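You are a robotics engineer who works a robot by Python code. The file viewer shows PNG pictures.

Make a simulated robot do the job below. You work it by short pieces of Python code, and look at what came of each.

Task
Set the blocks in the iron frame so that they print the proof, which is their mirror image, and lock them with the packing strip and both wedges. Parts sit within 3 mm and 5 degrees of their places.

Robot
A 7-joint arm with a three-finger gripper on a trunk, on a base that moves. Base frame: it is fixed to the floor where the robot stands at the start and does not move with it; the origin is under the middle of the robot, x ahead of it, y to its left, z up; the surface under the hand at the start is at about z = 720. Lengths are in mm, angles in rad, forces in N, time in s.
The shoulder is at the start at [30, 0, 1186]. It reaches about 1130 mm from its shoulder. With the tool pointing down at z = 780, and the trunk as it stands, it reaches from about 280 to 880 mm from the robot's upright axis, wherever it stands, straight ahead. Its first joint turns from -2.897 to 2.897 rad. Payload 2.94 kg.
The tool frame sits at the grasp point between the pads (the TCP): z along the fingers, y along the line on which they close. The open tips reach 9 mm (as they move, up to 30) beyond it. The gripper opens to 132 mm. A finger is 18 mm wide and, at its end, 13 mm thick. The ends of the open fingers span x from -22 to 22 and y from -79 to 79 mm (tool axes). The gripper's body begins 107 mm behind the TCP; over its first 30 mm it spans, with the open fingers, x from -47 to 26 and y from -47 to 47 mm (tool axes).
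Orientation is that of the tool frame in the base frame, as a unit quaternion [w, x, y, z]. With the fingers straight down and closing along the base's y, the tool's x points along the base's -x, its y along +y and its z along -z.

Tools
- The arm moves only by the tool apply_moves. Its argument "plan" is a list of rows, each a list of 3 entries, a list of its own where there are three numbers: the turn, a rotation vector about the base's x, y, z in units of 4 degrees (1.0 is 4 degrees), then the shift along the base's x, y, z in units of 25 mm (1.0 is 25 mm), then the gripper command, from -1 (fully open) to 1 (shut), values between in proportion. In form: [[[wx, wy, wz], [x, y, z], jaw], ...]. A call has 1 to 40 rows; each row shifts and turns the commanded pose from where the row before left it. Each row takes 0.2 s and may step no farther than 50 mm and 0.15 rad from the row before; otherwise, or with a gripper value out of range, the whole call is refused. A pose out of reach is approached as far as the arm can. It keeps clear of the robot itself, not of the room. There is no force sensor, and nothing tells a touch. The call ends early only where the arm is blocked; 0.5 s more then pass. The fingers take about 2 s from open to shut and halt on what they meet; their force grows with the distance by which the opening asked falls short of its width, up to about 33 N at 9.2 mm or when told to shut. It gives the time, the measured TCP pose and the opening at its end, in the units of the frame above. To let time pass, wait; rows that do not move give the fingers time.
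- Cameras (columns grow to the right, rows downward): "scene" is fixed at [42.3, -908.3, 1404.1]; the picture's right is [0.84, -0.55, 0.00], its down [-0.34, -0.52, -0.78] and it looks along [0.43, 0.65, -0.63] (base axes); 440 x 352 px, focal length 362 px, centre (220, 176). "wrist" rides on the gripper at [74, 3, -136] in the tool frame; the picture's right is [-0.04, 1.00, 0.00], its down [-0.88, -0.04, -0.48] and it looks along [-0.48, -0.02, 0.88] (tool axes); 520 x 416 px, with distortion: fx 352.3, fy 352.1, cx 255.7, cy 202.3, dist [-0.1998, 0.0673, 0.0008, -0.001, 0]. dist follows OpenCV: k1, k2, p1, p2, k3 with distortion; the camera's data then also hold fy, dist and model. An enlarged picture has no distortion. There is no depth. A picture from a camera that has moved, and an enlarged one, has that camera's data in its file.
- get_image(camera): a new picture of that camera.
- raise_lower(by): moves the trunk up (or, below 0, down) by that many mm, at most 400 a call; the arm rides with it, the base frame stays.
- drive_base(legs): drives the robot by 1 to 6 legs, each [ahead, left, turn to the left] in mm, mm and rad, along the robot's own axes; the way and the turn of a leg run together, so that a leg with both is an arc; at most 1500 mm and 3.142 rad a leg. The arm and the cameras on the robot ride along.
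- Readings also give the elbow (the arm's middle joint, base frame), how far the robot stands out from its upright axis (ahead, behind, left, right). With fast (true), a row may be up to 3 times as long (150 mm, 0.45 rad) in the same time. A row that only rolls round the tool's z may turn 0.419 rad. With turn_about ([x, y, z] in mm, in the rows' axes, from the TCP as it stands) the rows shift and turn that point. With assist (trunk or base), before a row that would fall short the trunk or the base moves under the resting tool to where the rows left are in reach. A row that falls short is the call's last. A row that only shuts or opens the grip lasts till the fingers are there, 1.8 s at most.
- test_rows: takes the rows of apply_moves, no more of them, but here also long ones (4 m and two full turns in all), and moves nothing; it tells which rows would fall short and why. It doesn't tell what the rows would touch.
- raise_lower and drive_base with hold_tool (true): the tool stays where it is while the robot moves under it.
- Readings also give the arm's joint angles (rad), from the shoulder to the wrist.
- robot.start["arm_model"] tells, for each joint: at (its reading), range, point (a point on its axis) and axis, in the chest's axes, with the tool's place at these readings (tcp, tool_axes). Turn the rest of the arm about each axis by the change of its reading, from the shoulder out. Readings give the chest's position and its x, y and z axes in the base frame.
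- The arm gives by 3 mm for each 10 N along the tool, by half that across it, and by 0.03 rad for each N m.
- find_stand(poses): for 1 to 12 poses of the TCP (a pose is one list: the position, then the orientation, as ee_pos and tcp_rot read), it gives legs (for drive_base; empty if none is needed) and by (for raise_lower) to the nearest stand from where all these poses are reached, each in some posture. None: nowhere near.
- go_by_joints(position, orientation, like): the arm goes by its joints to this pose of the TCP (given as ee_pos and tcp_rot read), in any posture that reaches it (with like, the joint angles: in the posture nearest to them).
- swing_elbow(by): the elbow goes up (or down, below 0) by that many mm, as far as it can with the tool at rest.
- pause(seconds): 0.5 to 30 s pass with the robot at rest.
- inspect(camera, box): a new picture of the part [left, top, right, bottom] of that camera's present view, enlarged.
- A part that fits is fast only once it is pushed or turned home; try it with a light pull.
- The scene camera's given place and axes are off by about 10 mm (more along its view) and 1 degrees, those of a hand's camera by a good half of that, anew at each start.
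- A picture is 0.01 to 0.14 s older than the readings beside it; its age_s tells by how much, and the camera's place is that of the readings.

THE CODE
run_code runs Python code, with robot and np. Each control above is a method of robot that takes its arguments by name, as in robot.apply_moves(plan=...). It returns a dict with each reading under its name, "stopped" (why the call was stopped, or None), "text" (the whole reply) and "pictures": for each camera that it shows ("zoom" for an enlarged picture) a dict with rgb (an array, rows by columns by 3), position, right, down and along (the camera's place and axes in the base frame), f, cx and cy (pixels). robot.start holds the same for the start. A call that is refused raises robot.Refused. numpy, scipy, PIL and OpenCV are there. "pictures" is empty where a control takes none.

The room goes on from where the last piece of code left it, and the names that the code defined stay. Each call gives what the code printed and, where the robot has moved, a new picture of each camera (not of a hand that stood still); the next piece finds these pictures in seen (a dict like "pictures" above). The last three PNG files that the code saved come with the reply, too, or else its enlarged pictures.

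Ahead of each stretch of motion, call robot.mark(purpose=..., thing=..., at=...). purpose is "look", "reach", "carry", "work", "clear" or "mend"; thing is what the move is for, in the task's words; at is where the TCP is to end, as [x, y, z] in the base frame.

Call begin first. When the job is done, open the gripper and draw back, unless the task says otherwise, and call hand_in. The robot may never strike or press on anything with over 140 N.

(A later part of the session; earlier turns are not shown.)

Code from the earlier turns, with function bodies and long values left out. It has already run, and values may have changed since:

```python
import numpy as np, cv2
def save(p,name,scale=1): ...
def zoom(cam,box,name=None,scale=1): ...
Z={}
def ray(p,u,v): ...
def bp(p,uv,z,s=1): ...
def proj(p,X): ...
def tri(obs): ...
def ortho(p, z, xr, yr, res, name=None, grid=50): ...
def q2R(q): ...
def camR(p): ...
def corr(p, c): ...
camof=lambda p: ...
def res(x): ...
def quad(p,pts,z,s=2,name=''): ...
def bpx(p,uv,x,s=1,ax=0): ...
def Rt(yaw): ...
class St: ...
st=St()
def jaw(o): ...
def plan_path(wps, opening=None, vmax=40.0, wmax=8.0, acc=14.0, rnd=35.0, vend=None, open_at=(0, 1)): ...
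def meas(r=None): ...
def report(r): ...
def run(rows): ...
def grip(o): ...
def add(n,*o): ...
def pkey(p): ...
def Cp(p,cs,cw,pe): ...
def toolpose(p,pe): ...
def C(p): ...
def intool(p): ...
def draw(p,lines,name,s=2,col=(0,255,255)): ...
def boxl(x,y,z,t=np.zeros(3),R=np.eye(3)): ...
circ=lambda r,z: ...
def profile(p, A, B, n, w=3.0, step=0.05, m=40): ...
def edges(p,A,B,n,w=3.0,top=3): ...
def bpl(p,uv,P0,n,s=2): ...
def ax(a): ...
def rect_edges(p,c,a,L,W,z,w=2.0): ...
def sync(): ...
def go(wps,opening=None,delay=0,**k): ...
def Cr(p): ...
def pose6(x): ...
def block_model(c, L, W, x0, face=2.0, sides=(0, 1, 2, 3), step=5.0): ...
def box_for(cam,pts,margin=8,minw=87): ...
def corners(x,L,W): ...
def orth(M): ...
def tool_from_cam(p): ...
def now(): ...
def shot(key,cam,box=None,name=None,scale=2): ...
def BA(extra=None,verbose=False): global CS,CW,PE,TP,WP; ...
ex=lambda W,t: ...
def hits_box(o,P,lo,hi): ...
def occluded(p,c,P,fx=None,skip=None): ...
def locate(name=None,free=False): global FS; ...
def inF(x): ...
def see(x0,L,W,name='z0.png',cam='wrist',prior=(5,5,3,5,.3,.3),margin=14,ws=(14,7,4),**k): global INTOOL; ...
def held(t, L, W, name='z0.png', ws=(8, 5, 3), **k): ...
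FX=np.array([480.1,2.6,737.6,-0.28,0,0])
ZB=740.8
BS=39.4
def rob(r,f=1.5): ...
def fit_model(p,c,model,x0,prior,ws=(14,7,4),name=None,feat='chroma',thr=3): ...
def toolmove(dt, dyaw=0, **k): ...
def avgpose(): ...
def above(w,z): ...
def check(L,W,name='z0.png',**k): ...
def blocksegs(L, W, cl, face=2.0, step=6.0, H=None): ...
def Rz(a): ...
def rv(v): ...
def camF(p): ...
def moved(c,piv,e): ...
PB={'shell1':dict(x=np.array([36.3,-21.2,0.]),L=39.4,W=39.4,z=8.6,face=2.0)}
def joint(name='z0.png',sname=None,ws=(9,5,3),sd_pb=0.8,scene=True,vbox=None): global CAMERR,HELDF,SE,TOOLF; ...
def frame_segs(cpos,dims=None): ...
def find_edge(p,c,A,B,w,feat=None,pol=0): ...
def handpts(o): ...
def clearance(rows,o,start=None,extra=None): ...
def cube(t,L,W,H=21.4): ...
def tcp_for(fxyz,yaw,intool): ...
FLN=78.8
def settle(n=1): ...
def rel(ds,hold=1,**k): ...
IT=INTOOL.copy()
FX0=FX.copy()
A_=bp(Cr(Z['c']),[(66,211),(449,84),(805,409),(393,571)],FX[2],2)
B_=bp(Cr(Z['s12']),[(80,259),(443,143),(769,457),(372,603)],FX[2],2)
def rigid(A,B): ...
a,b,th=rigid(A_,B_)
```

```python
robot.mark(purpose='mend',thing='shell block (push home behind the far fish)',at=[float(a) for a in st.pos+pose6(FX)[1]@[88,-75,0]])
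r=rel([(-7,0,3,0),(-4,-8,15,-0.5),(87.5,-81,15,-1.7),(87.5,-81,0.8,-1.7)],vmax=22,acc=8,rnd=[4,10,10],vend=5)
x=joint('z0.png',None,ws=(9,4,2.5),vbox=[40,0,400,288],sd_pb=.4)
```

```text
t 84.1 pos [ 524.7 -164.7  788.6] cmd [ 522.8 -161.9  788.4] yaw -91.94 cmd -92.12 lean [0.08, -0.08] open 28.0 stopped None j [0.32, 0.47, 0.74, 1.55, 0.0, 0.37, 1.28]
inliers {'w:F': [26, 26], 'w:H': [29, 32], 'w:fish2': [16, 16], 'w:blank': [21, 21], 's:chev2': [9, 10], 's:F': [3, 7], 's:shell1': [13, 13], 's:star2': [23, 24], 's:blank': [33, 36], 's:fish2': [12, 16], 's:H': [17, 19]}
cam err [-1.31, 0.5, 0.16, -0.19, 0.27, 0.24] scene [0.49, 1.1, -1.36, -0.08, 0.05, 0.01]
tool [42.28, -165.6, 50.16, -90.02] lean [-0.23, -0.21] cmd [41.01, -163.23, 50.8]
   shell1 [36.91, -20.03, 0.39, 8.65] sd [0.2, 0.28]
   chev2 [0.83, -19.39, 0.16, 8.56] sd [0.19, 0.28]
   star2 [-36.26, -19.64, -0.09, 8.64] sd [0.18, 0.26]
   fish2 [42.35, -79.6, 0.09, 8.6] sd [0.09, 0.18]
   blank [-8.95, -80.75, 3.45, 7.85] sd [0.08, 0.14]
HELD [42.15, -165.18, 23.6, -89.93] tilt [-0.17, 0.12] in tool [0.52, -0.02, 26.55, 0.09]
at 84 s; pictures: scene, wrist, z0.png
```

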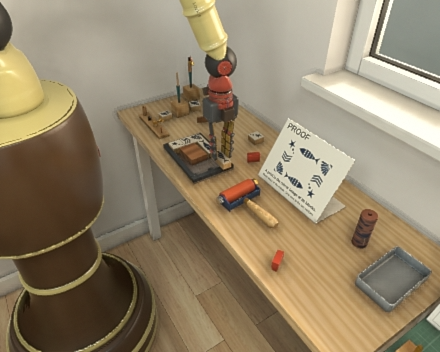

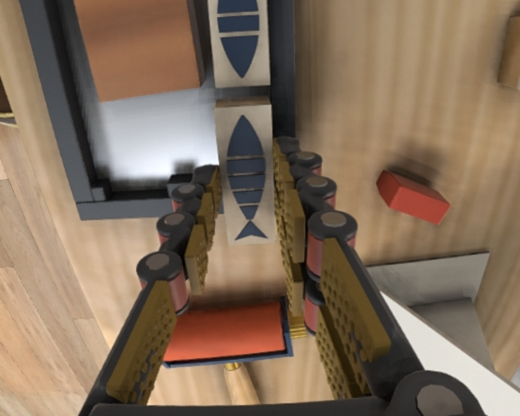

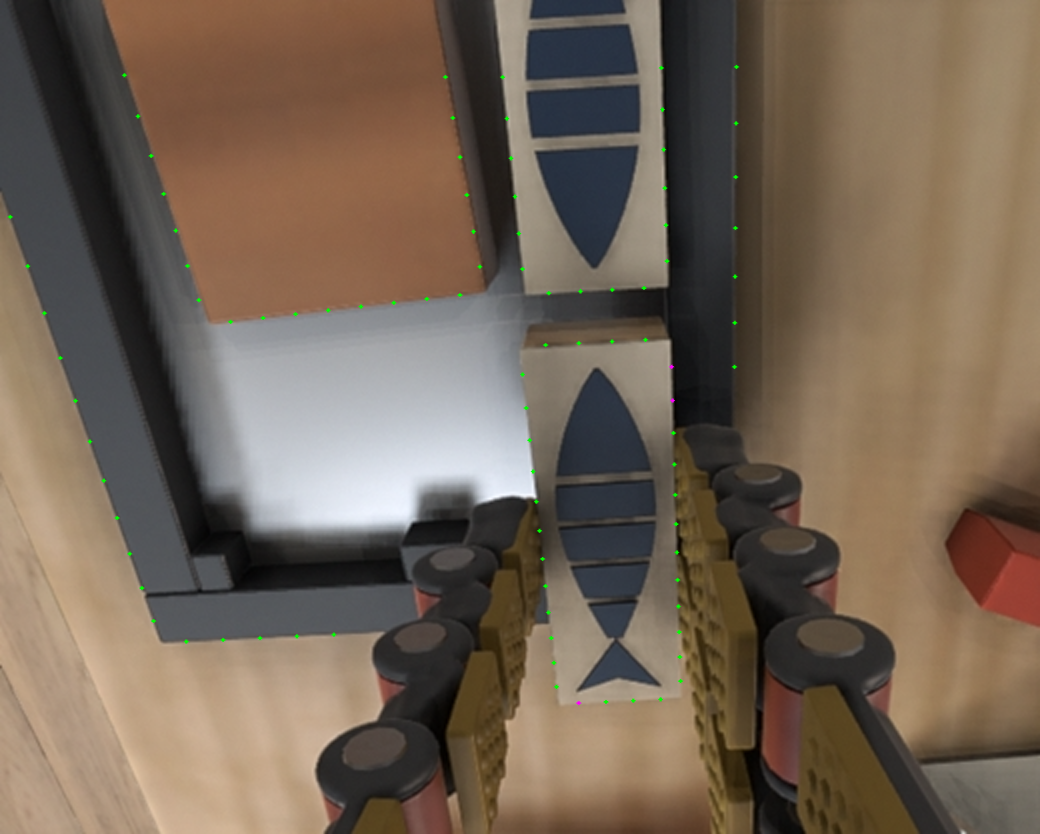

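```python
r=rel([(-0.5,8.5,0.6)],vmax=3.5,acc=3)
x=joint('z0.png',None,ws=(9,4,2.5),vbox=[40,0,400,288],sd_pb=.5)
shot('s13','scene',[165,120,238,178],'z1.png',3)
```

```text
t 85.2 pos [ 523.7 -156.3  788.7] cmd [ 522.6 -153.3  789. ] yaw -91.94 cmd -92.12 lean [0.08, -0.08] open 28.0 stopped None j [0.31, 0.47, 0.74, 1.56, -0.0, 0.37, 1.3]
inliers {'w:F': [25, 25], 'w:H': [29, 32], 'w:fish2': [5, 14], 'w:blank': [24, 24], 's:chev2': [12, 12], 's:F': [3, 8], 's:shell1': [13, 13], 's:star2': [24, 24], 's:blank': [35, 38], 's:fish2': [10, 12], 's:H': [15, 19]}
cam err [-1.08, 0.1, -1.14, -0.25, 0.04, 0.26] scene [1.34, 2.11, -2.1, -0.11, 0.09, 0.01]
tool [41.62, -157.62, 51.37, -89.95] lean [-0.06, -0.44] cmd [40.51, -154.73, 51.4]
   shell1 [37.22, -19.75, 0.26, 8.66] sd [0.21, 0.3]
   chev2 [1.11, -19.6, 0.16, 8.59] sd [0.2, 0.3]
   star2 [-35.85, -19.66, -0.2, 8.64] sd [0.19, 0.29]
   fish2 [42.42, -79.6, -0.23, 8.71] sd [0.1, 0.5]
   blank [-8.53, -80.63, 3.57, 7.86] sd [0.08, 0.16]
HELD [41.58, -157.22, 25.08, -89.94] tilt [-0.14, 0.26] in tool [0.61, -0.0, 26.29, 0.01]
at 85 s; pictures: scene, wrist, z0.png, z1.png
```

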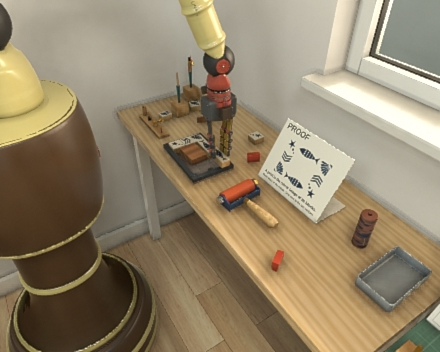

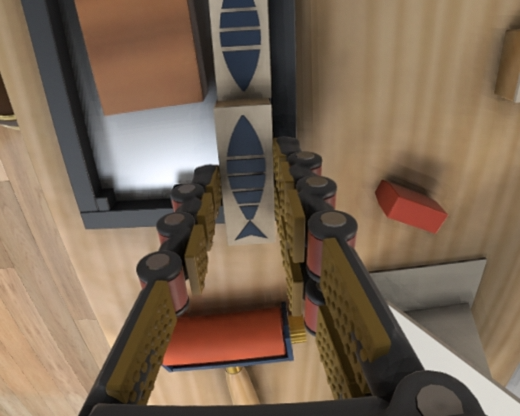

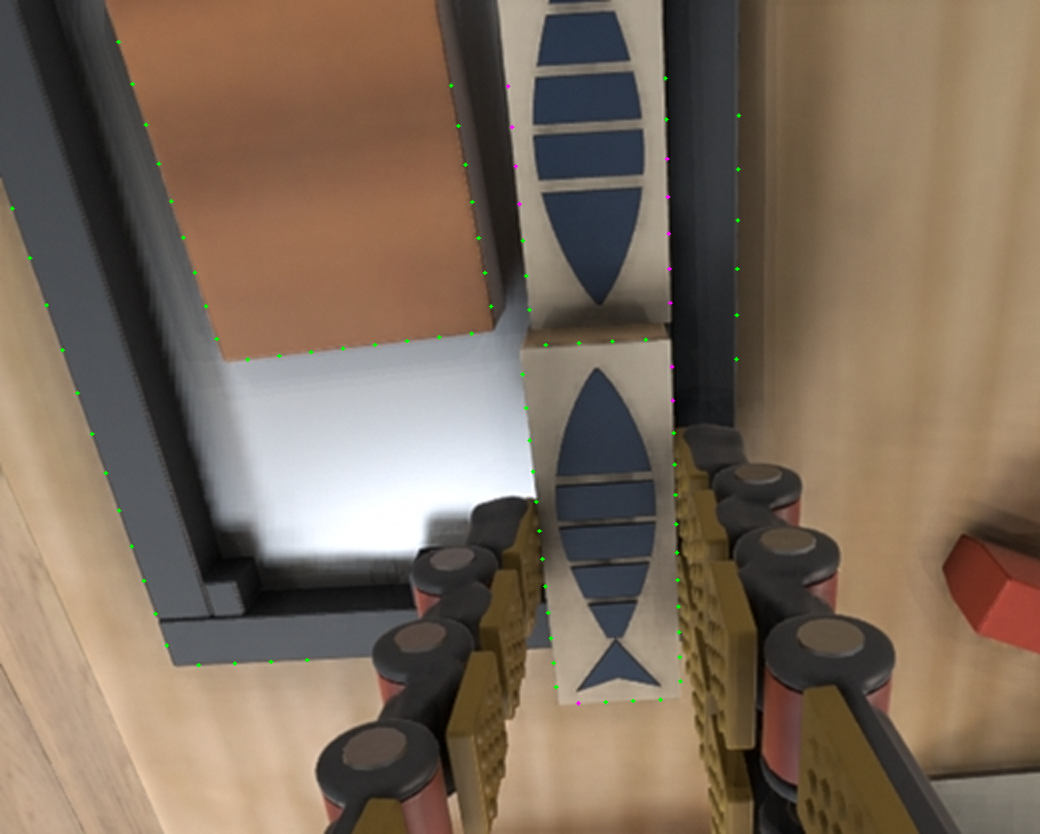

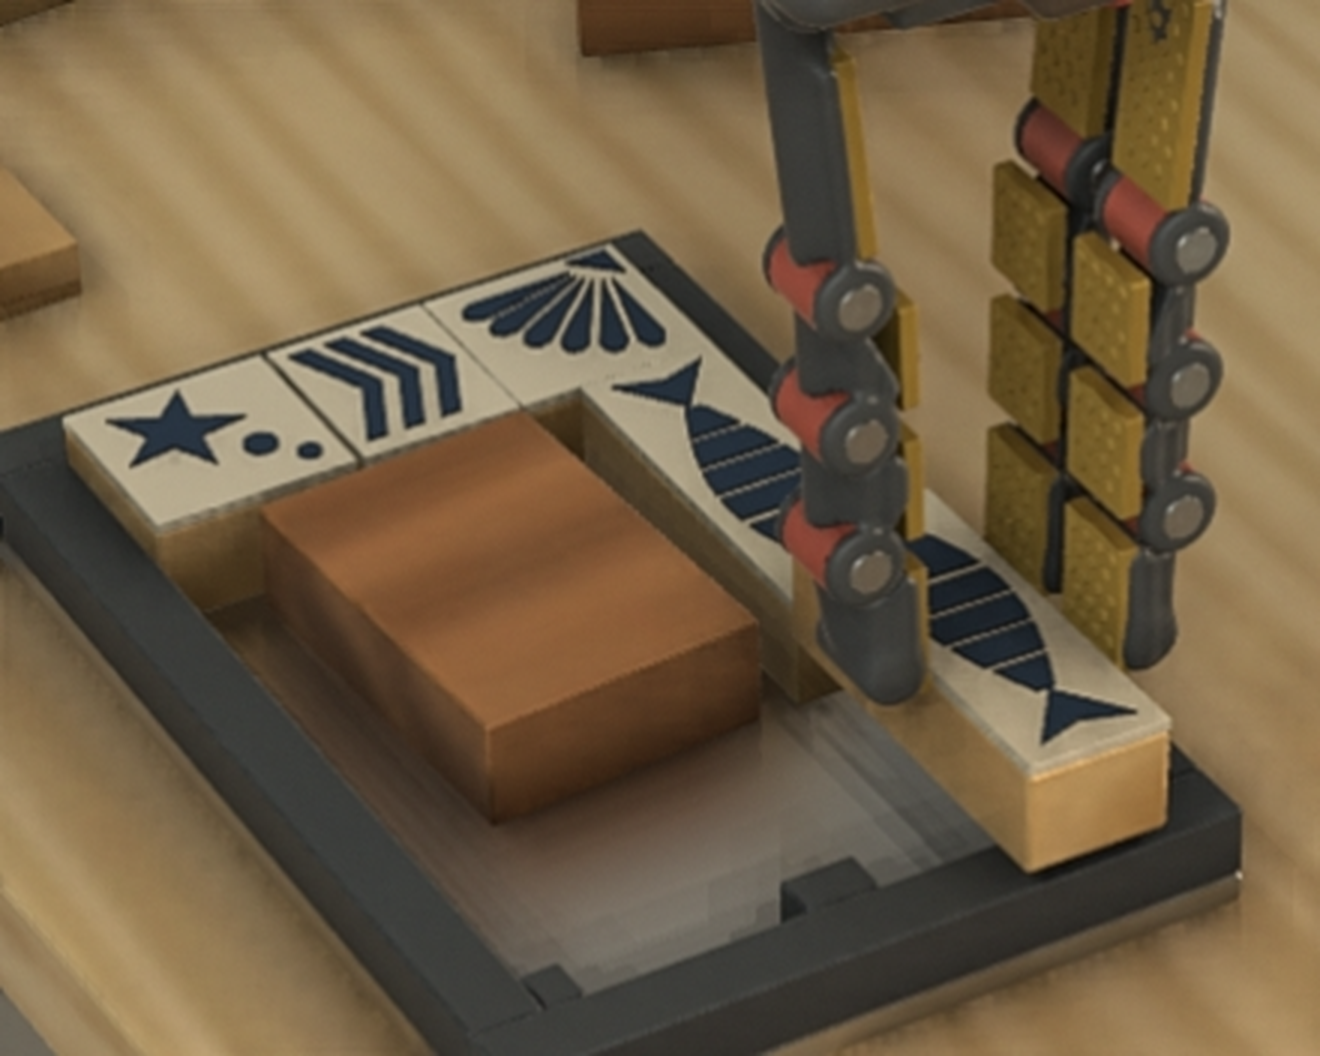

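```python
robot.mark(purpose='carry',thing='fish block',at=[float(a) for a in tcp_for((-41.5,-79.5,13.5),-90,IT)[:3]])
r=rel([(-1,-4,3),(-6,-3,14),(-97.5,73.5,14),(-97.5,73.5,-0.3)],vmax=22,acc=8,rnd=[3,8,10],vend=5)
PB['shell1']['x']=np.array([36.4,-19.7,0]); PB['star2']['x']=np.array([-36.4,-19.7,0]); PB['chev2']['x']=np.array([0.8,-19.6,0]); PB['fish2']['x']=np.array([42.3,-78.8,0]); SE=np.zeros(6)
x=joint('z0.png',None,ws=(9,4,2.5),vbox=[130,20,460,284],sd_pb=.4)
c=moved(camF(Z['full']),pose6(FX)[1].T@(Z['full']['ee']-FX[:3]),CAMERR); u=proj(c,[[16.7,-39.5,8.6]])[0]
shot('w14','wrist',[u[0]-45,u[1]-36,u[0]+45,u[1]+36],'z1.png')
```

```text
t 87.8 pos [427.3 -78.2 789. ] cmd [427.4 -76.9 788.7] yaw -91.94 cmd -92.12 lean [-0.0, -0.16] open 28.0 stopped None j [0.2, 0.29, 0.86, 1.81, -0.0, 0.18, 1.41]
inliers {'w:H': [29, 31], 'w:F': [31, 31], 'w:fish2': [26, 26], 'w:shell1': [12, 14], 'w:star2': [22, 24], 'w:chev2': [10, 12], 'w:blank': [13, 19], 's:blank': [20, 22], 's:fish2': [15, 28], 's:F': [23, 23], 's:shell1': [5, 11], 's:H': [18, 18], 's:star2': [2, 2]}
cam err [0.11, -0.89, -0.13, -0.04, 0.18, 0.13] scene [-0.2, 0.3, -0.43, -0.13, -0.01, -0.02]
tool [-56.88, -82.8, 51.3, -90.12] lean [-0.22, -0.15] cmd [-56.99, -81.23, 51.1]
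   shell1 [36.25, -19.35, -0.1, 8.68] sd [0.11, 0.16]
   chev2 [0.89, -19.41, 0.43, 8.63] sd [0.09, 0.16]
   star2 [-36.45, -19.66, -0.03, 8.68] sd [0.07, 0.15]
   fish2 [41.42, -79.53, -0.71, 8.57] sd [0.08, 0.18]
   blank [-8.86, -80.54, 2.93, 7.89] sd [0.08, 0.16]
HELD [-57.08, -82.43, 24.37, -90.01] tilt [-0.09, 0.13] in tool [0.45, -0.09, 26.93, 0.12]
at 88 s; pictures: scene, wrist, z0.png, z1.png
```

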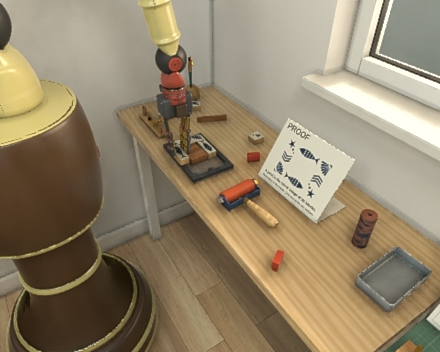

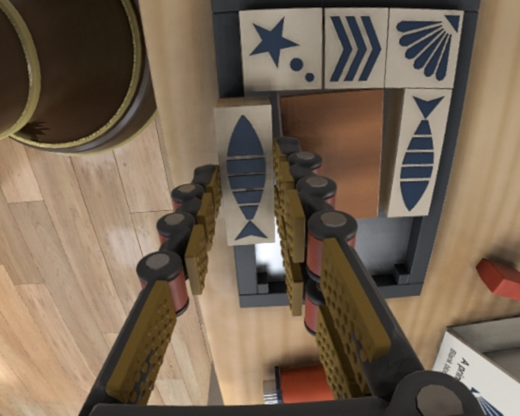

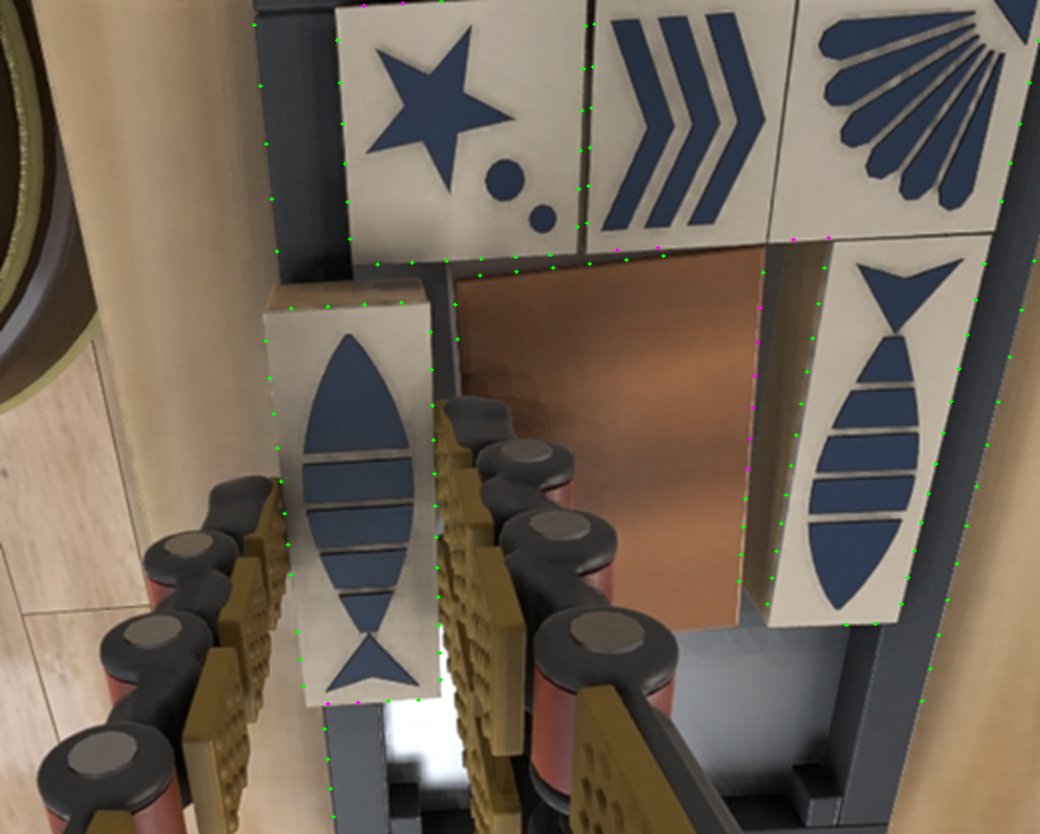

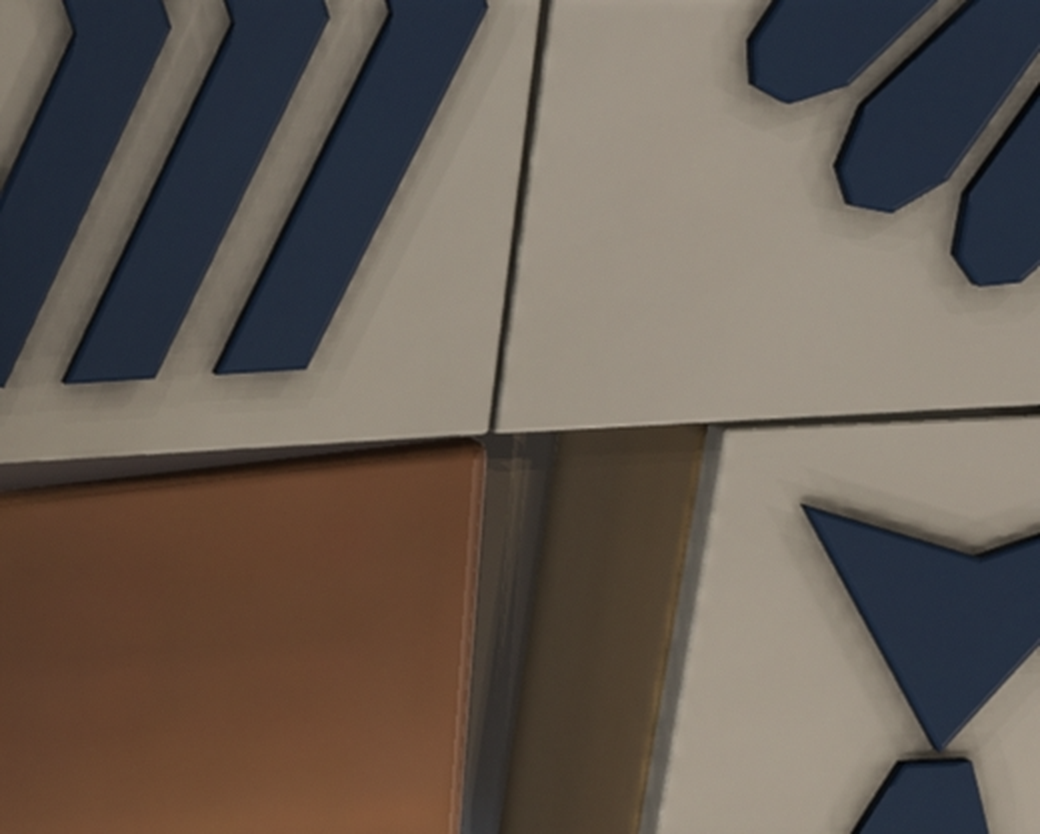

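```python
r=rel([(9.5,-0.4,0,-0.1)],vmax=3.5,acc=3)
PB['blank']['x']=np.array([-6,-80.7,0])
x=joint('z0.png',None,ws=(12,5,2.5),vbox=[130,20,460,284],sd_pb=1.0,scene=False)
```

```text
t 88.9 pos [434.9 -78.7 789.3] cmd [436.9 -77.6 788.7] yaw -91.94 cmd -92.22 lean [0.08, -0.08] open 28.0 stopped None j [0.19, 0.3, 0.85, 1.79, -0.0, 0.19, 1.41]
inliers {'w:H': [28, 32], 'w:F': [35, 35], 'w:fish2': [23, 23], 'w:shell1': [12, 14], 'w:star2': [17, 24], 'w:chev2': [10, 14], 'w:blank': [19, 20]}
cam err [0.24, -1.45, -0.74, -0.11, 0.03, 0.13] scene [-0.2, 0.3, -0.43, -0.13, -0.01, -0.02]
tool [-48.2, -82.68, 51.43, -90.11] lean [-0.13, -0.18] cmd [-47.49, -81.63, 51.1]
   shell1 [36.21, -19.41, -0.1, 8.63] sd [0.12, 0.26]
   chev2 [0.68, -19.49, 0.34, 8.66] sd [0.1, 0.26]
   star2 [-36.55, -19.46, -0.09, 8.67] sd [0.08, 0.26]
   fish2 [41.31, -79.53, -0.71, 8.67] sd [0.1, 1.0]
   blank [-7.12, -80.54, 1.09, 7.77] sd [0.1, 0.25]
HELD [-48.32, -82.12, 25.1, -90.06] tilt [0.58, -0.05] in tool [0.64, -0.06, 26.32, 0.05]
at 89 s; pictures: scene, wrist, z0.png
```

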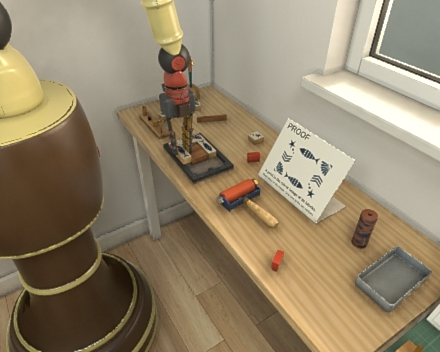

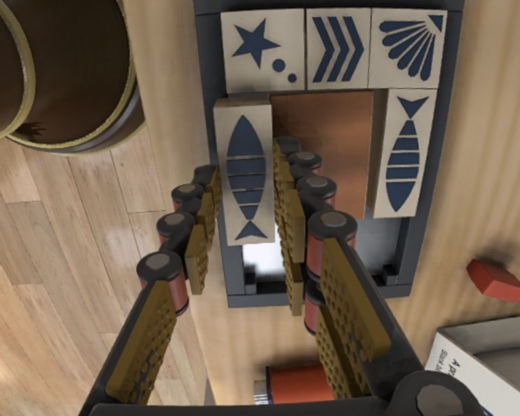

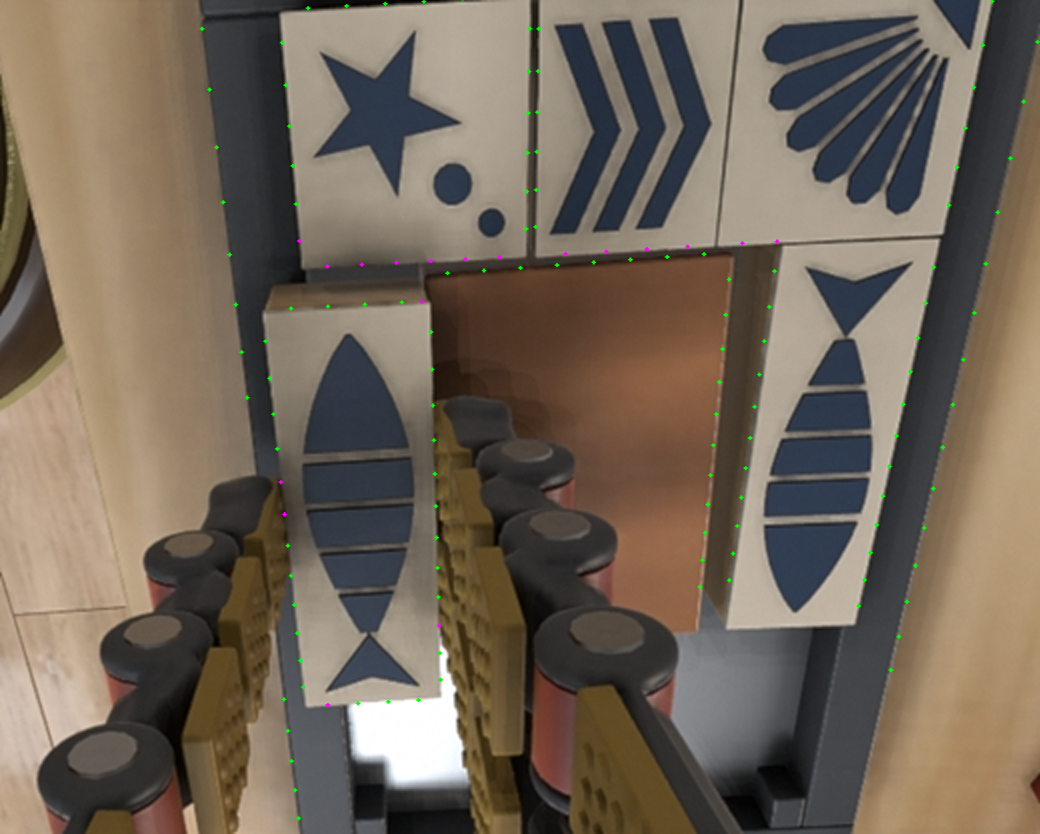

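```python
r=rel([(7.6,1.0,-0.5,0)],vmax=3.5,acc=3)
PB['blank']['x']=np.array([0.5,-80.0,0]); PB['fish2']['x']=np.array([42.1,-79.3,0])
x=joint('z0.png','z1.png',ws=(8,4,2.5),vbox=[130,20,460,284],sd_pb=0.7)
```

```text
t 90.1 pos [443.1 -77.4 789.2] cmd [444.5 -76.8 788.2] yaw -91.94 cmd -92.22 lean [-0.0, -0.16] open 28.0 stopped None j [0.19, 0.31, 0.84, 1.77, -0.0, 0.21, 1.42]
inliers {'w:H': [28, 32], 'w:F': [30, 30], 'w:fish2': [11, 11], 'w:shell1': [11, 14], 'w:star2': [18, 24], 'w:chev2': [10, 12], 'w:blank': [6, 6], 's:chev2': [4, 4], 's:H': [20, 20], 's:F': [24, 24], 's:shell1': [0, 6], 's:star2': [5, 6], 's:blank': [8, 8], 's:fish2': [4, 16]}
cam err [-2.39, -0.85, 0.95, -0.15, 0.1, 0.07] scene [-0.14, 0.7, -0.54, -0.17, -0.01, -0.04]
tool [-39.78, -82.11, 51.3, -90.09] lean [-0.19, -0.2] cmd [-39.89, -80.63, 50.6]
   shell1 [36.27, -19.29, -0.08, 8.67] sd [0.11, 0.2]
   chev2 [0.63, -19.35, 0.34, 8.61] sd [0.09, 0.19]
   star2 [-36.54, -19.34, 0.0, 8.64] sd [0.08, 0.19]
   fish2 [42.51, -79.71, 0.05, 8.67] sd [0.1, 0.35]
   blank [0.5, -80.54, 0.08, 7.92] sd [0.7, 0.19]
HELD [-39.95, -81.63, 24.84, -90.09] tilt [0.17, -0.01] in tool [0.58, -0.08, 26.46, 0.01]
at 90 s; pictures: scene, wrist, z0.png, z1.png
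```

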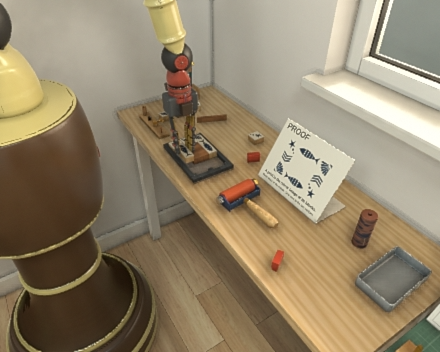

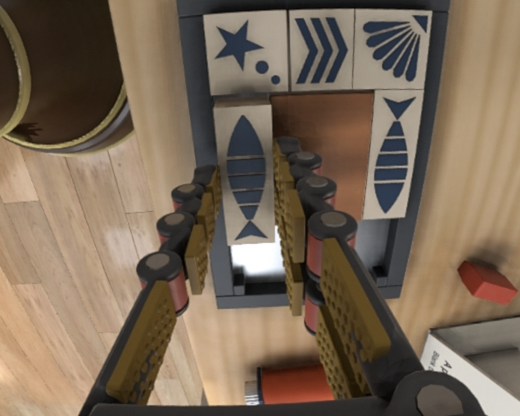

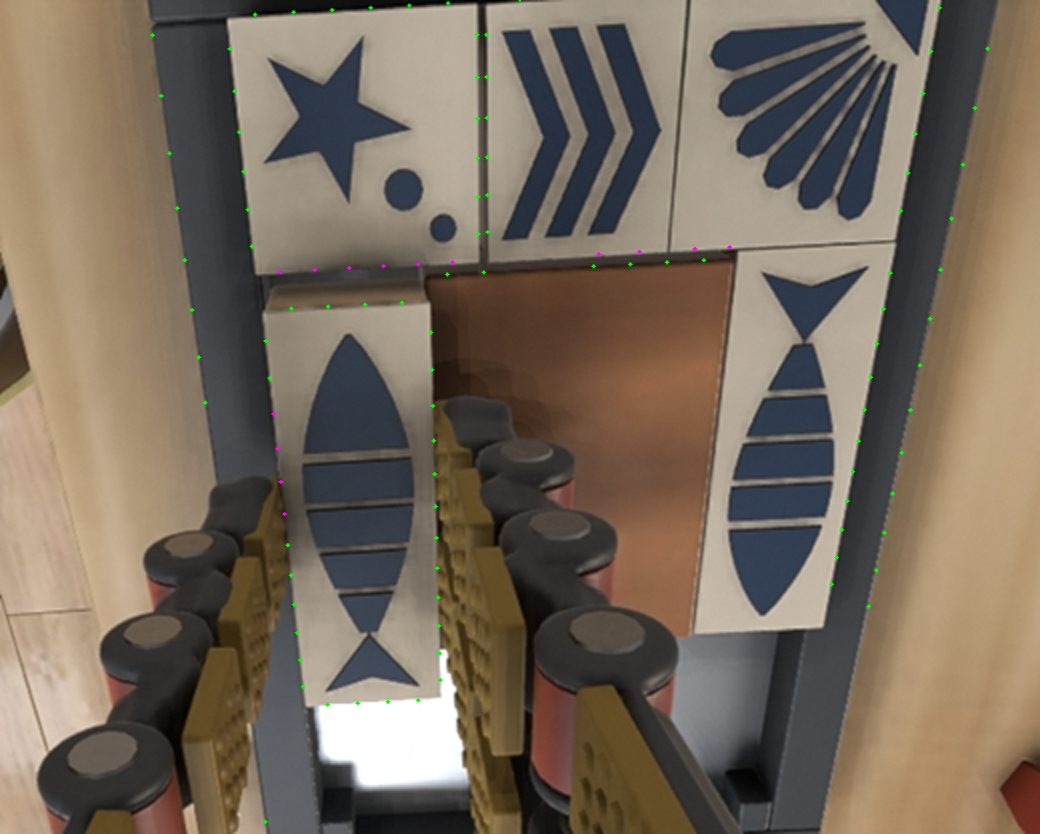

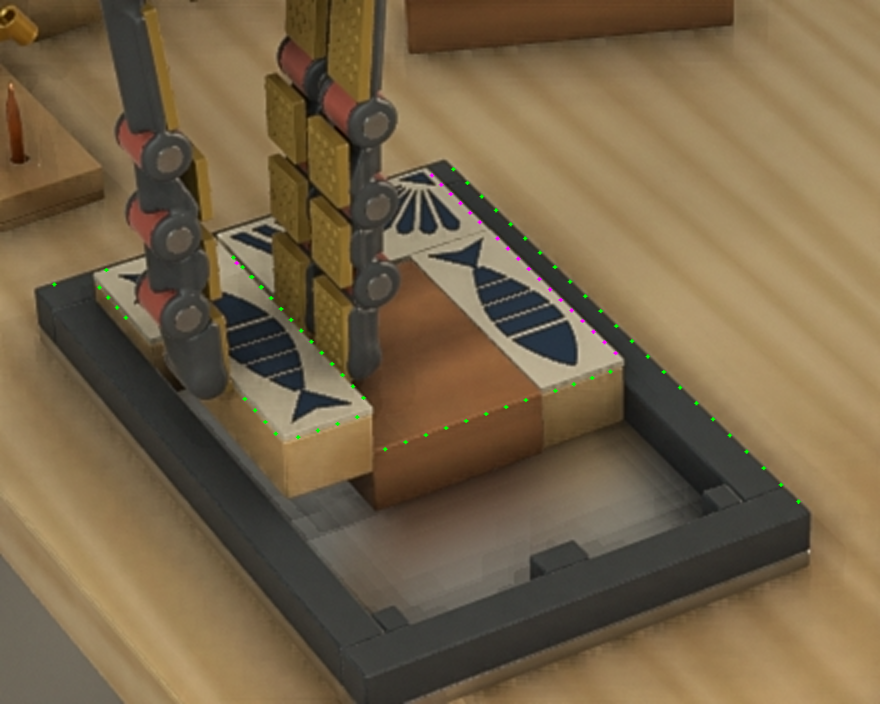

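```python
r=rel([(-0.8,0.5,-4),(-0.9,2.2,-11.0)],vmax=3.5,acc=3,rnd=2)
PB['blank']['x']=np.array([1.0,-80.5,0])
x=joint('z0.png',None,ws=(8,4,2.5),vbox=[130,20,460,284],sd_pb=0.5)
```

```text
t 91.7 pos [444.6 -75.1 777.5] cmd [443.7 -74.6 777.2] yaw -91.94 cmd -92.22 lean [0.0, 0.0] open 28.0 stopped None j [0.18, 0.34, 0.86, 1.76, 0.0, 0.19, 1.42]
inliers {'w:F': [31, 31], 'w:shell1': [12, 14], 'w:fish2': [11, 11], 'w:star2': [20, 24], 'w:H': [32, 32], 'w:chev2': [13, 14], 'w:blank': [8, 8], 's:chev2': [0, 4], 's:H': [16, 20], 's:F': [20, 24], 's:shell1': [6, 6], 's:star2': [6, 7], 's:blank': [8, 8], 's:fish2': [16, 16]}
cam err [-1.92, -0.39, 0.29, -0.15, 0.21, 0.16] scene [-0.13, 0.85, -0.74, -0.22, -0.01, 0.02]
tool [-39.87, -79.69, 40.46, -90.09] lean [-0.35, -0.14] cmd [-40.79, -78.43, 39.6]
   shell1 [36.3, -19.15, -0.07, 8.67] sd [0.11, 0.18]
   chev2 [-0.83, -19.5, 0.13, 8.64] sd [0.09, 0.18]
   star2 [-36.45, -19.27, -0.16, 8.66] sd [0.07, 0.17]
   fish2 [42.52, -79.72, 0.03, 8.68] sd [0.1, 0.31]
   blank [1.0, -80.43, 0.17, 7.89] sd [0.5, 0.17]
HELD [-40.1, -79.26, 13.69, -90.02] tilt [0.61, 0.25] in tool [0.5, -0.07, 26.77, 0.07]
at 92 s; pictures: scene, wrist, z0.png
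```

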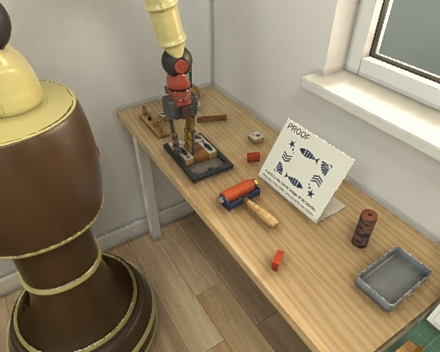

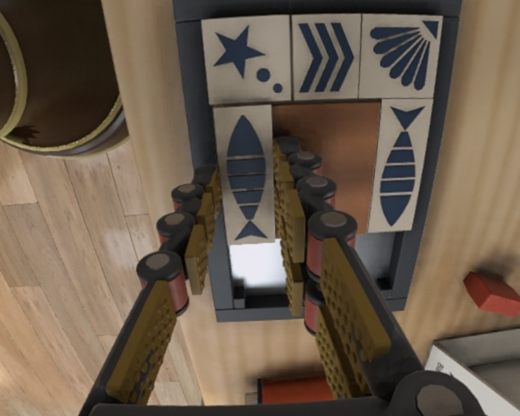

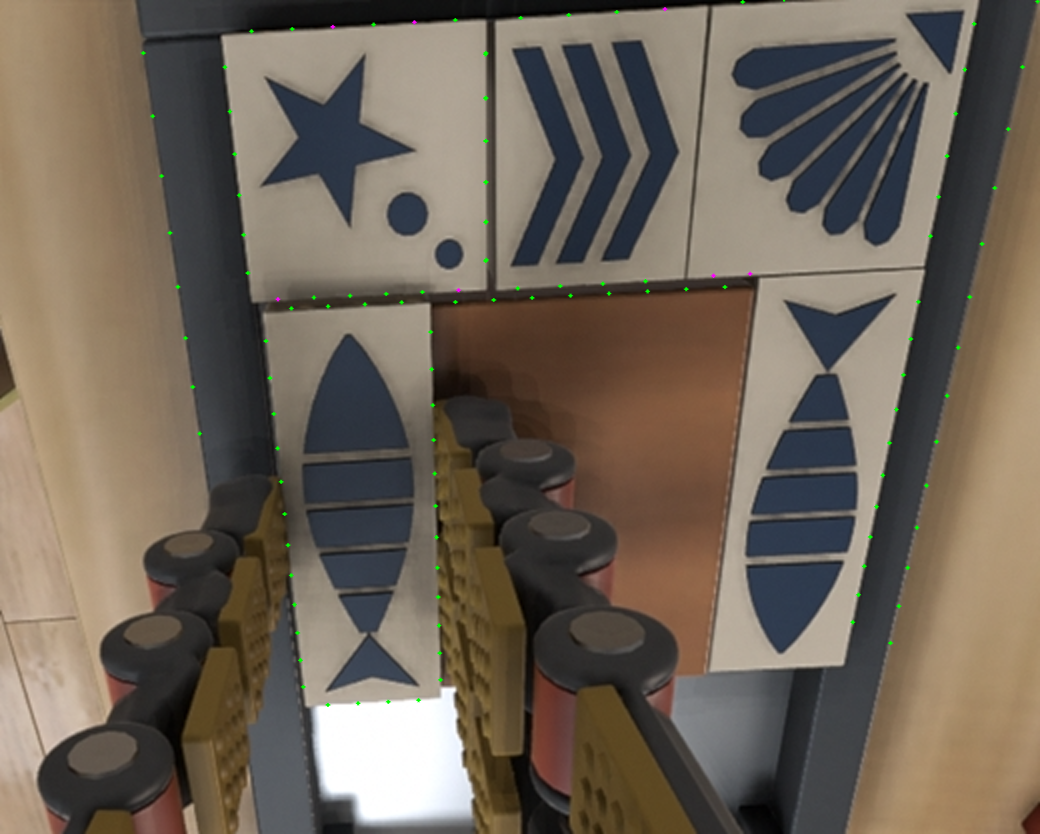

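```python
d=pose6(FX)[1]@[-1.7,0,0]
r=run([[[0,0,0],list(d/25),jaw(st.open)]]+settle(2)+[[[0,0,0],[0,0,0],jaw(35)]])
PB['fish1']=dict(x=np.array([-41.6,-79.2,0]),L=27.4,W=FLN,z=8.6,face=2.0,sdz=1.5); HB=None; PB['chev2']['x']=np.array([0.8,-19.5,0])
x=joint('z0.png','z1.png',ws=(6,4,2.5),vbox=[130,20,460,284],sd_pb=0.6); PB['fish1']['sdz']=.15
```

```text
t 93.0 pos [441.7 -75.8 777.6] cmd [442.  -74.5 777.2] yaw -91.94 cmd -92.22 lean [0.08, -0.08] open 35.1 stopped None j [0.18, 0.34, 0.86, 1.76, -0.0, 0.18, 1.42]
inliers {'w:F': [34, 34], 'w:shell1': [12, 14], 'w:fish2': [11, 11], 'w:star2': [20, 20], 'w:fish1': [19, 19], 'w:chev2': [12, 14], 'w:blank': [11, 11], 's:chev2': [6, 6], 's:F': [19, 24], 's:shell1': [6, 6], 's:star2': [7, 7], 's:blank': [12, 12], 's:fish1': [8, 12], 's:fish2': [14, 16]}
cam err [-0.31, -0.03, -0.22, -0.05, 0.21, 0.09] scene [0.1, 1.07, -1.01, -0.24, 0.01, 0.05]
tool [-41.53, -79.54, 39.74, -90.09] lean [-0.2, -0.2] cmd [-42.49, -78.43, 39.6]
   shell1 [36.27, -19.13, -0.07, 8.67] sd [0.11, 0.2]
   chev2 [0.67, -19.45, 0.55, 8.59] sd [0.09, 0.2]
   star2 [-36.47, -19.45, -0.04, 8.69] sd [0.07, 0.19]
   fish2 [42.48, -79.55, 0.03, 8.68] sd [0.1, 0.33]
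   blank [0.78, -80.41, 0.09, 7.78] sd [0.12, 0.19]
   fish1 [-41.71, -79.63, -0.08, 8.42] sd [0.07, 0.19]
at 93 s; pictures: scene, wrist, z0.png, z1.png
```

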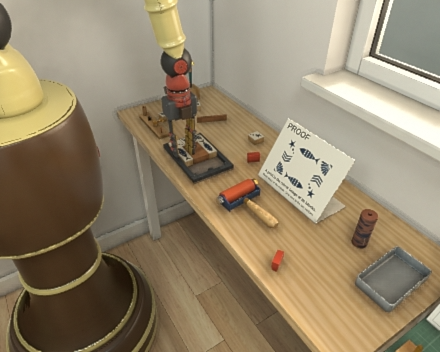

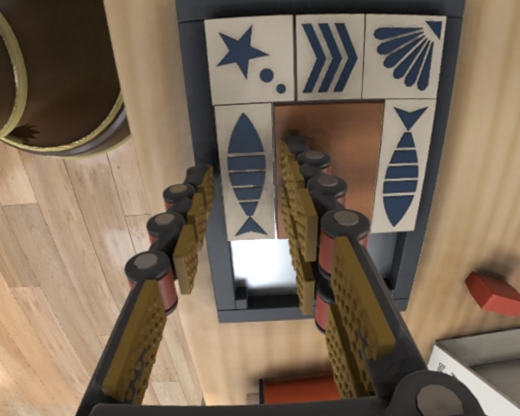

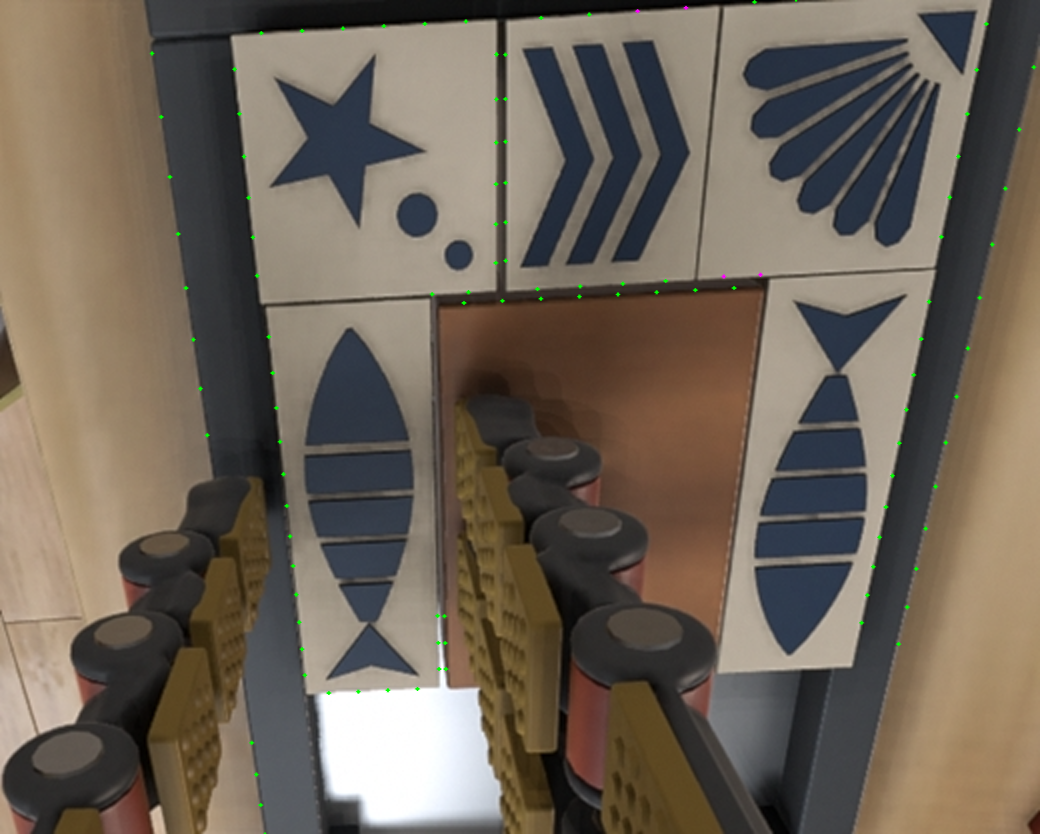

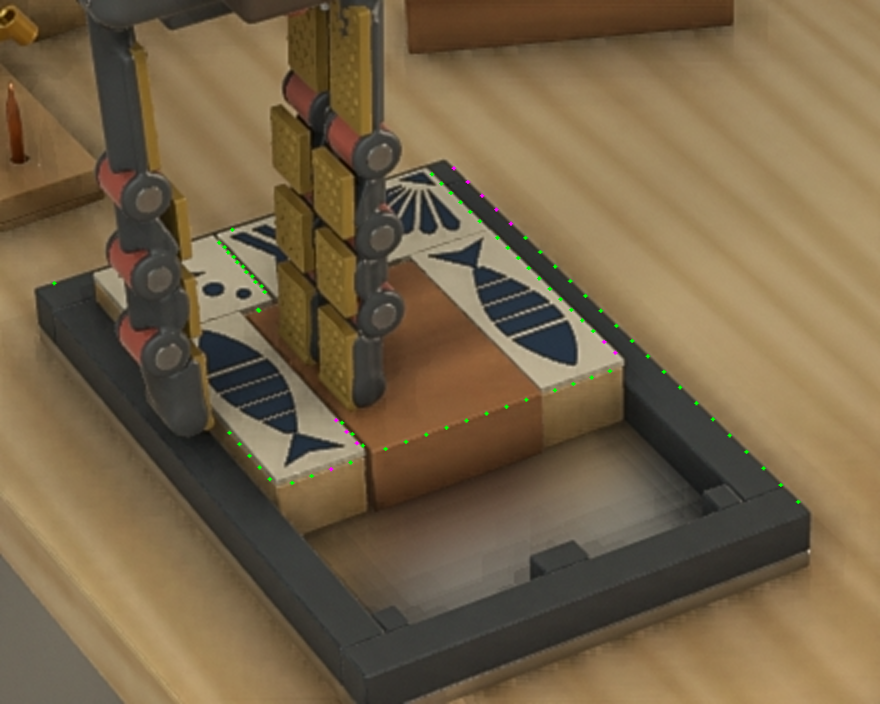

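```python
sc=np.array([704.6,-108.9])
robot.mark(purpose='reach',thing='star block',at=[float(sc[0]),float(sc[1]-3.5),766])
wps=[(st.pos[0],st.pos[1],812,st.yaw),(sc[0]-10,sc[1]-3,812,-90.9),(sc[0]-1,sc[1]-3.2,783,-90.9)]
rows=plan_path(wps,rnd=[22,20]); clearance(rows,50)
r=go(wps,rnd=[22,20],opening=50,delay=3)
x=see([sc[0],sc[1],ZB,-0.7],BS,BS,prior=(5,5,1.5,5,.2,.2),ws=(16,7,3))
```

```text
{}
t 95.7 pos [ 704.  -112.6  786. ] cmd [ 703.6 -112.1  783. ] yaw -90.97 cmd -90.90 lean [-0.08, 0.08] open 49.8 stopped None j [0.17, 0.8, 0.53, 1.13, 0.0, 0.66, 1.42]
seen [706.24, -106.78, 739.7, -0.64, 0.13, 0.05] (28, 28) in tool [5.53, 1.86, 44.58, 0.33]
at 96 s; pictures: scene, wrist, z0.png
```

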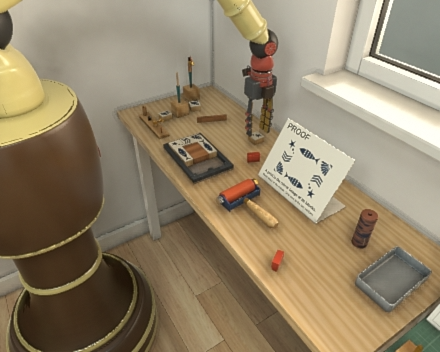

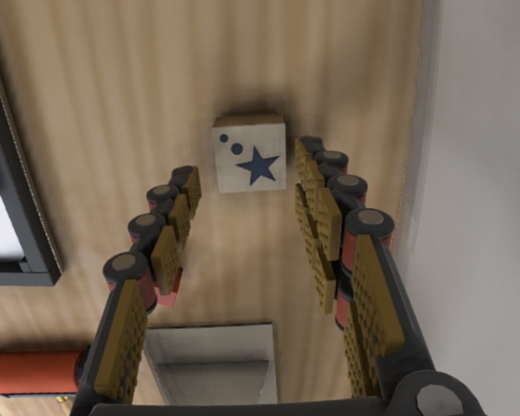

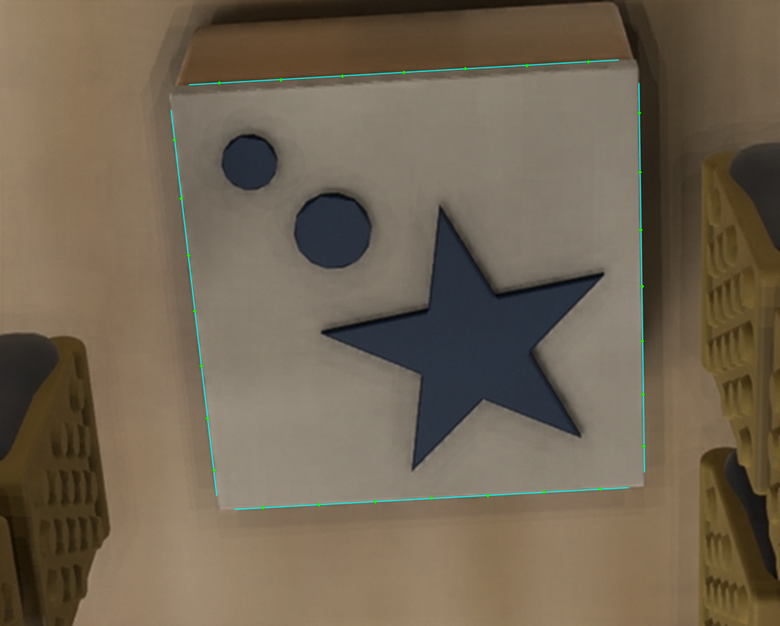

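```python
ts=INTOOL.copy()
r=toolmove((ts[0]-4.0,ts[1],ts[2]-25.6),ts[3],vmax=12,acc=5)
r=grip(35.0)
x=held([4,0,25.5,0],BS,BS,ws=(12,6,3)); IT=INTOOL.copy()
```

```text
t 96.8 pos [ 706.7 -112.7  765.2] cmd [ 705.5 -110.6  764. ] yaw -90.49 cmd -90.57 lean [-0.08, 0.08] open 49.8 stopped None j [0.17, 0.85, 0.53, 1.11, 0.0, 0.65, 1.41]
t 97.8 pos [ 706.9 -112.2  765.3] cmd [ 705.5 -110.6  764. ] yaw -90.49 cmd -90.57 lean [-0.24, 0.08] open 39.7 stopped None j [0.17, 0.85, 0.53, 1.1, 0.0, 0.65, 1.41]
seen [707.26, -106.26, 740.79, -90.51, 0.1, -0.07] (28, 28) in tool [4.6, -0.08, 23.61, -0.09]
at 98 s; pictures: scene, wrist, z0.png
```

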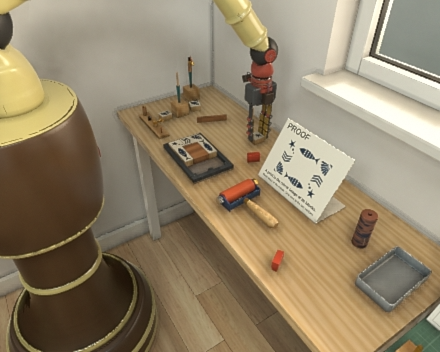

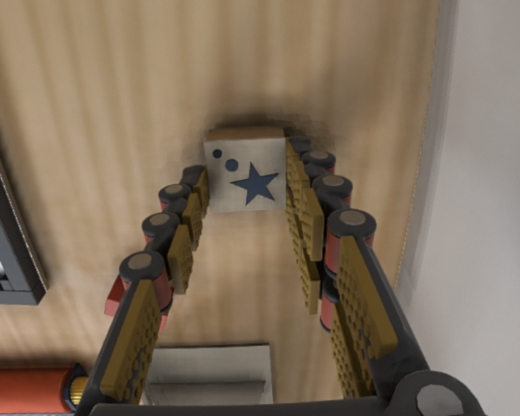

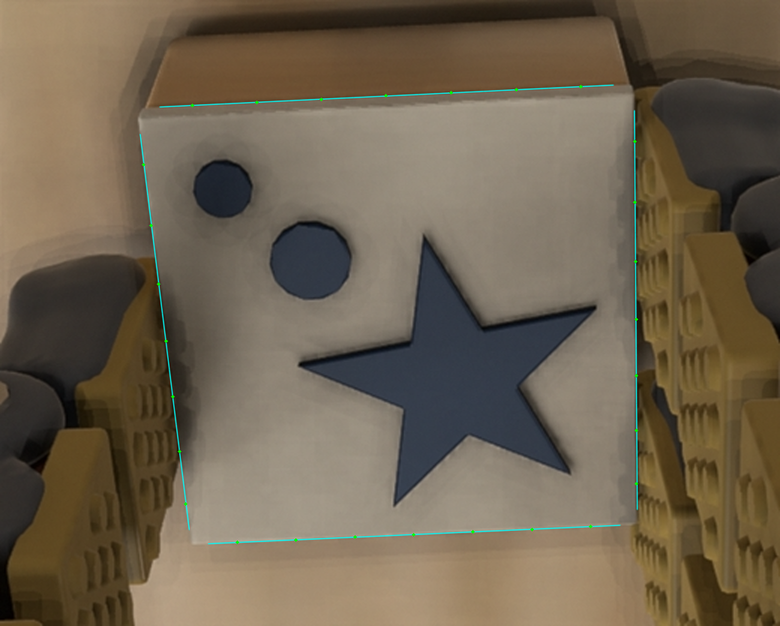

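```python
BIAS=np.array([1.2,-1.6,0.4])
T=tcp_for((32.3,-145.5,13.2),-90,IT)
robot.mark(purpose='carry',thing='star block',at=[float(a) for a in tcp_for((36.3,-138,9.5),-90,IT)[:3]])
wps=[(st.pos[0],st.pos[1],815,st.yaw),above(T,818),T]
r=run(plan_path(wps,rnd=[25,22],vend=7)+settle())
HB=dict(t=IT.copy(),L=BS,W=BS,face=2.0); SE=np.zeros(6)
x=joint('z0.png',None,ws=(8,4,2.5),vbox=[40,0,400,288],sd_pb=.3)
```

```text
t 100.6 pos [ 513.6 -146.4  775.7] cmd [ 513.4 -146.9  774. ] yaw -92.11 cmd -91.98 lean [-0.08, 0.24] open 39.7 stopped None j [0.3, 0.47, 0.77, 1.56, 0.01, 0.33, 1.3]
inliers {'w:F': [28, 28], 'w:H': [23, 24], 'w:fish2': [11, 12], 'w:fish1': [14, 14], 'w:blank': [8, 8], 's:chev2': [14, 14], 's:F': [7, 7], 's:shell1': [6, 6], 's:star2': [17, 19], 's:blank': [12, 12], 's:fish1': [16, 16], 's:H': [11, 12], 's:fish2': [1, 4]}
cam err [-2.48, -0.28, -0.76, -0.24, -0.06, 0.26] scene [0.23, 1.04, -1.11, -0.11, 0.04, 0.01]
tool [31.49, -148.98, 37.24, -89.97] lean [-0.11, -0.02] cmd [31.12, -148.54, 36.41]
   shell1 [36.27, -19.25, 0.06, 8.56] sd [0.3, 0.24]
   chev2 [0.62, -19.47, 0.3, 8.59] sd [0.17, 0.22]
   star2 [-36.42, -19.3, -0.26, 8.67] sd [0.17, 0.23]
   fish2 [42.45, -79.37, 0.18, 8.67] sd [0.09, 0.15]
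   blank [0.78, -80.8, 0.05, 8.0] sd [0.3, 0.11]
   fish1 [-41.76, -79.78, -0.1, 8.44] sd [0.08, 0.12]
HELD [31.39, -144.43, 13.61, -90.11] tilt [-0.21, 0.13] in tool [4.56, -0.05, 23.62, -0.14]
at 101 s; pictures: scene, wrist, z0.png
```

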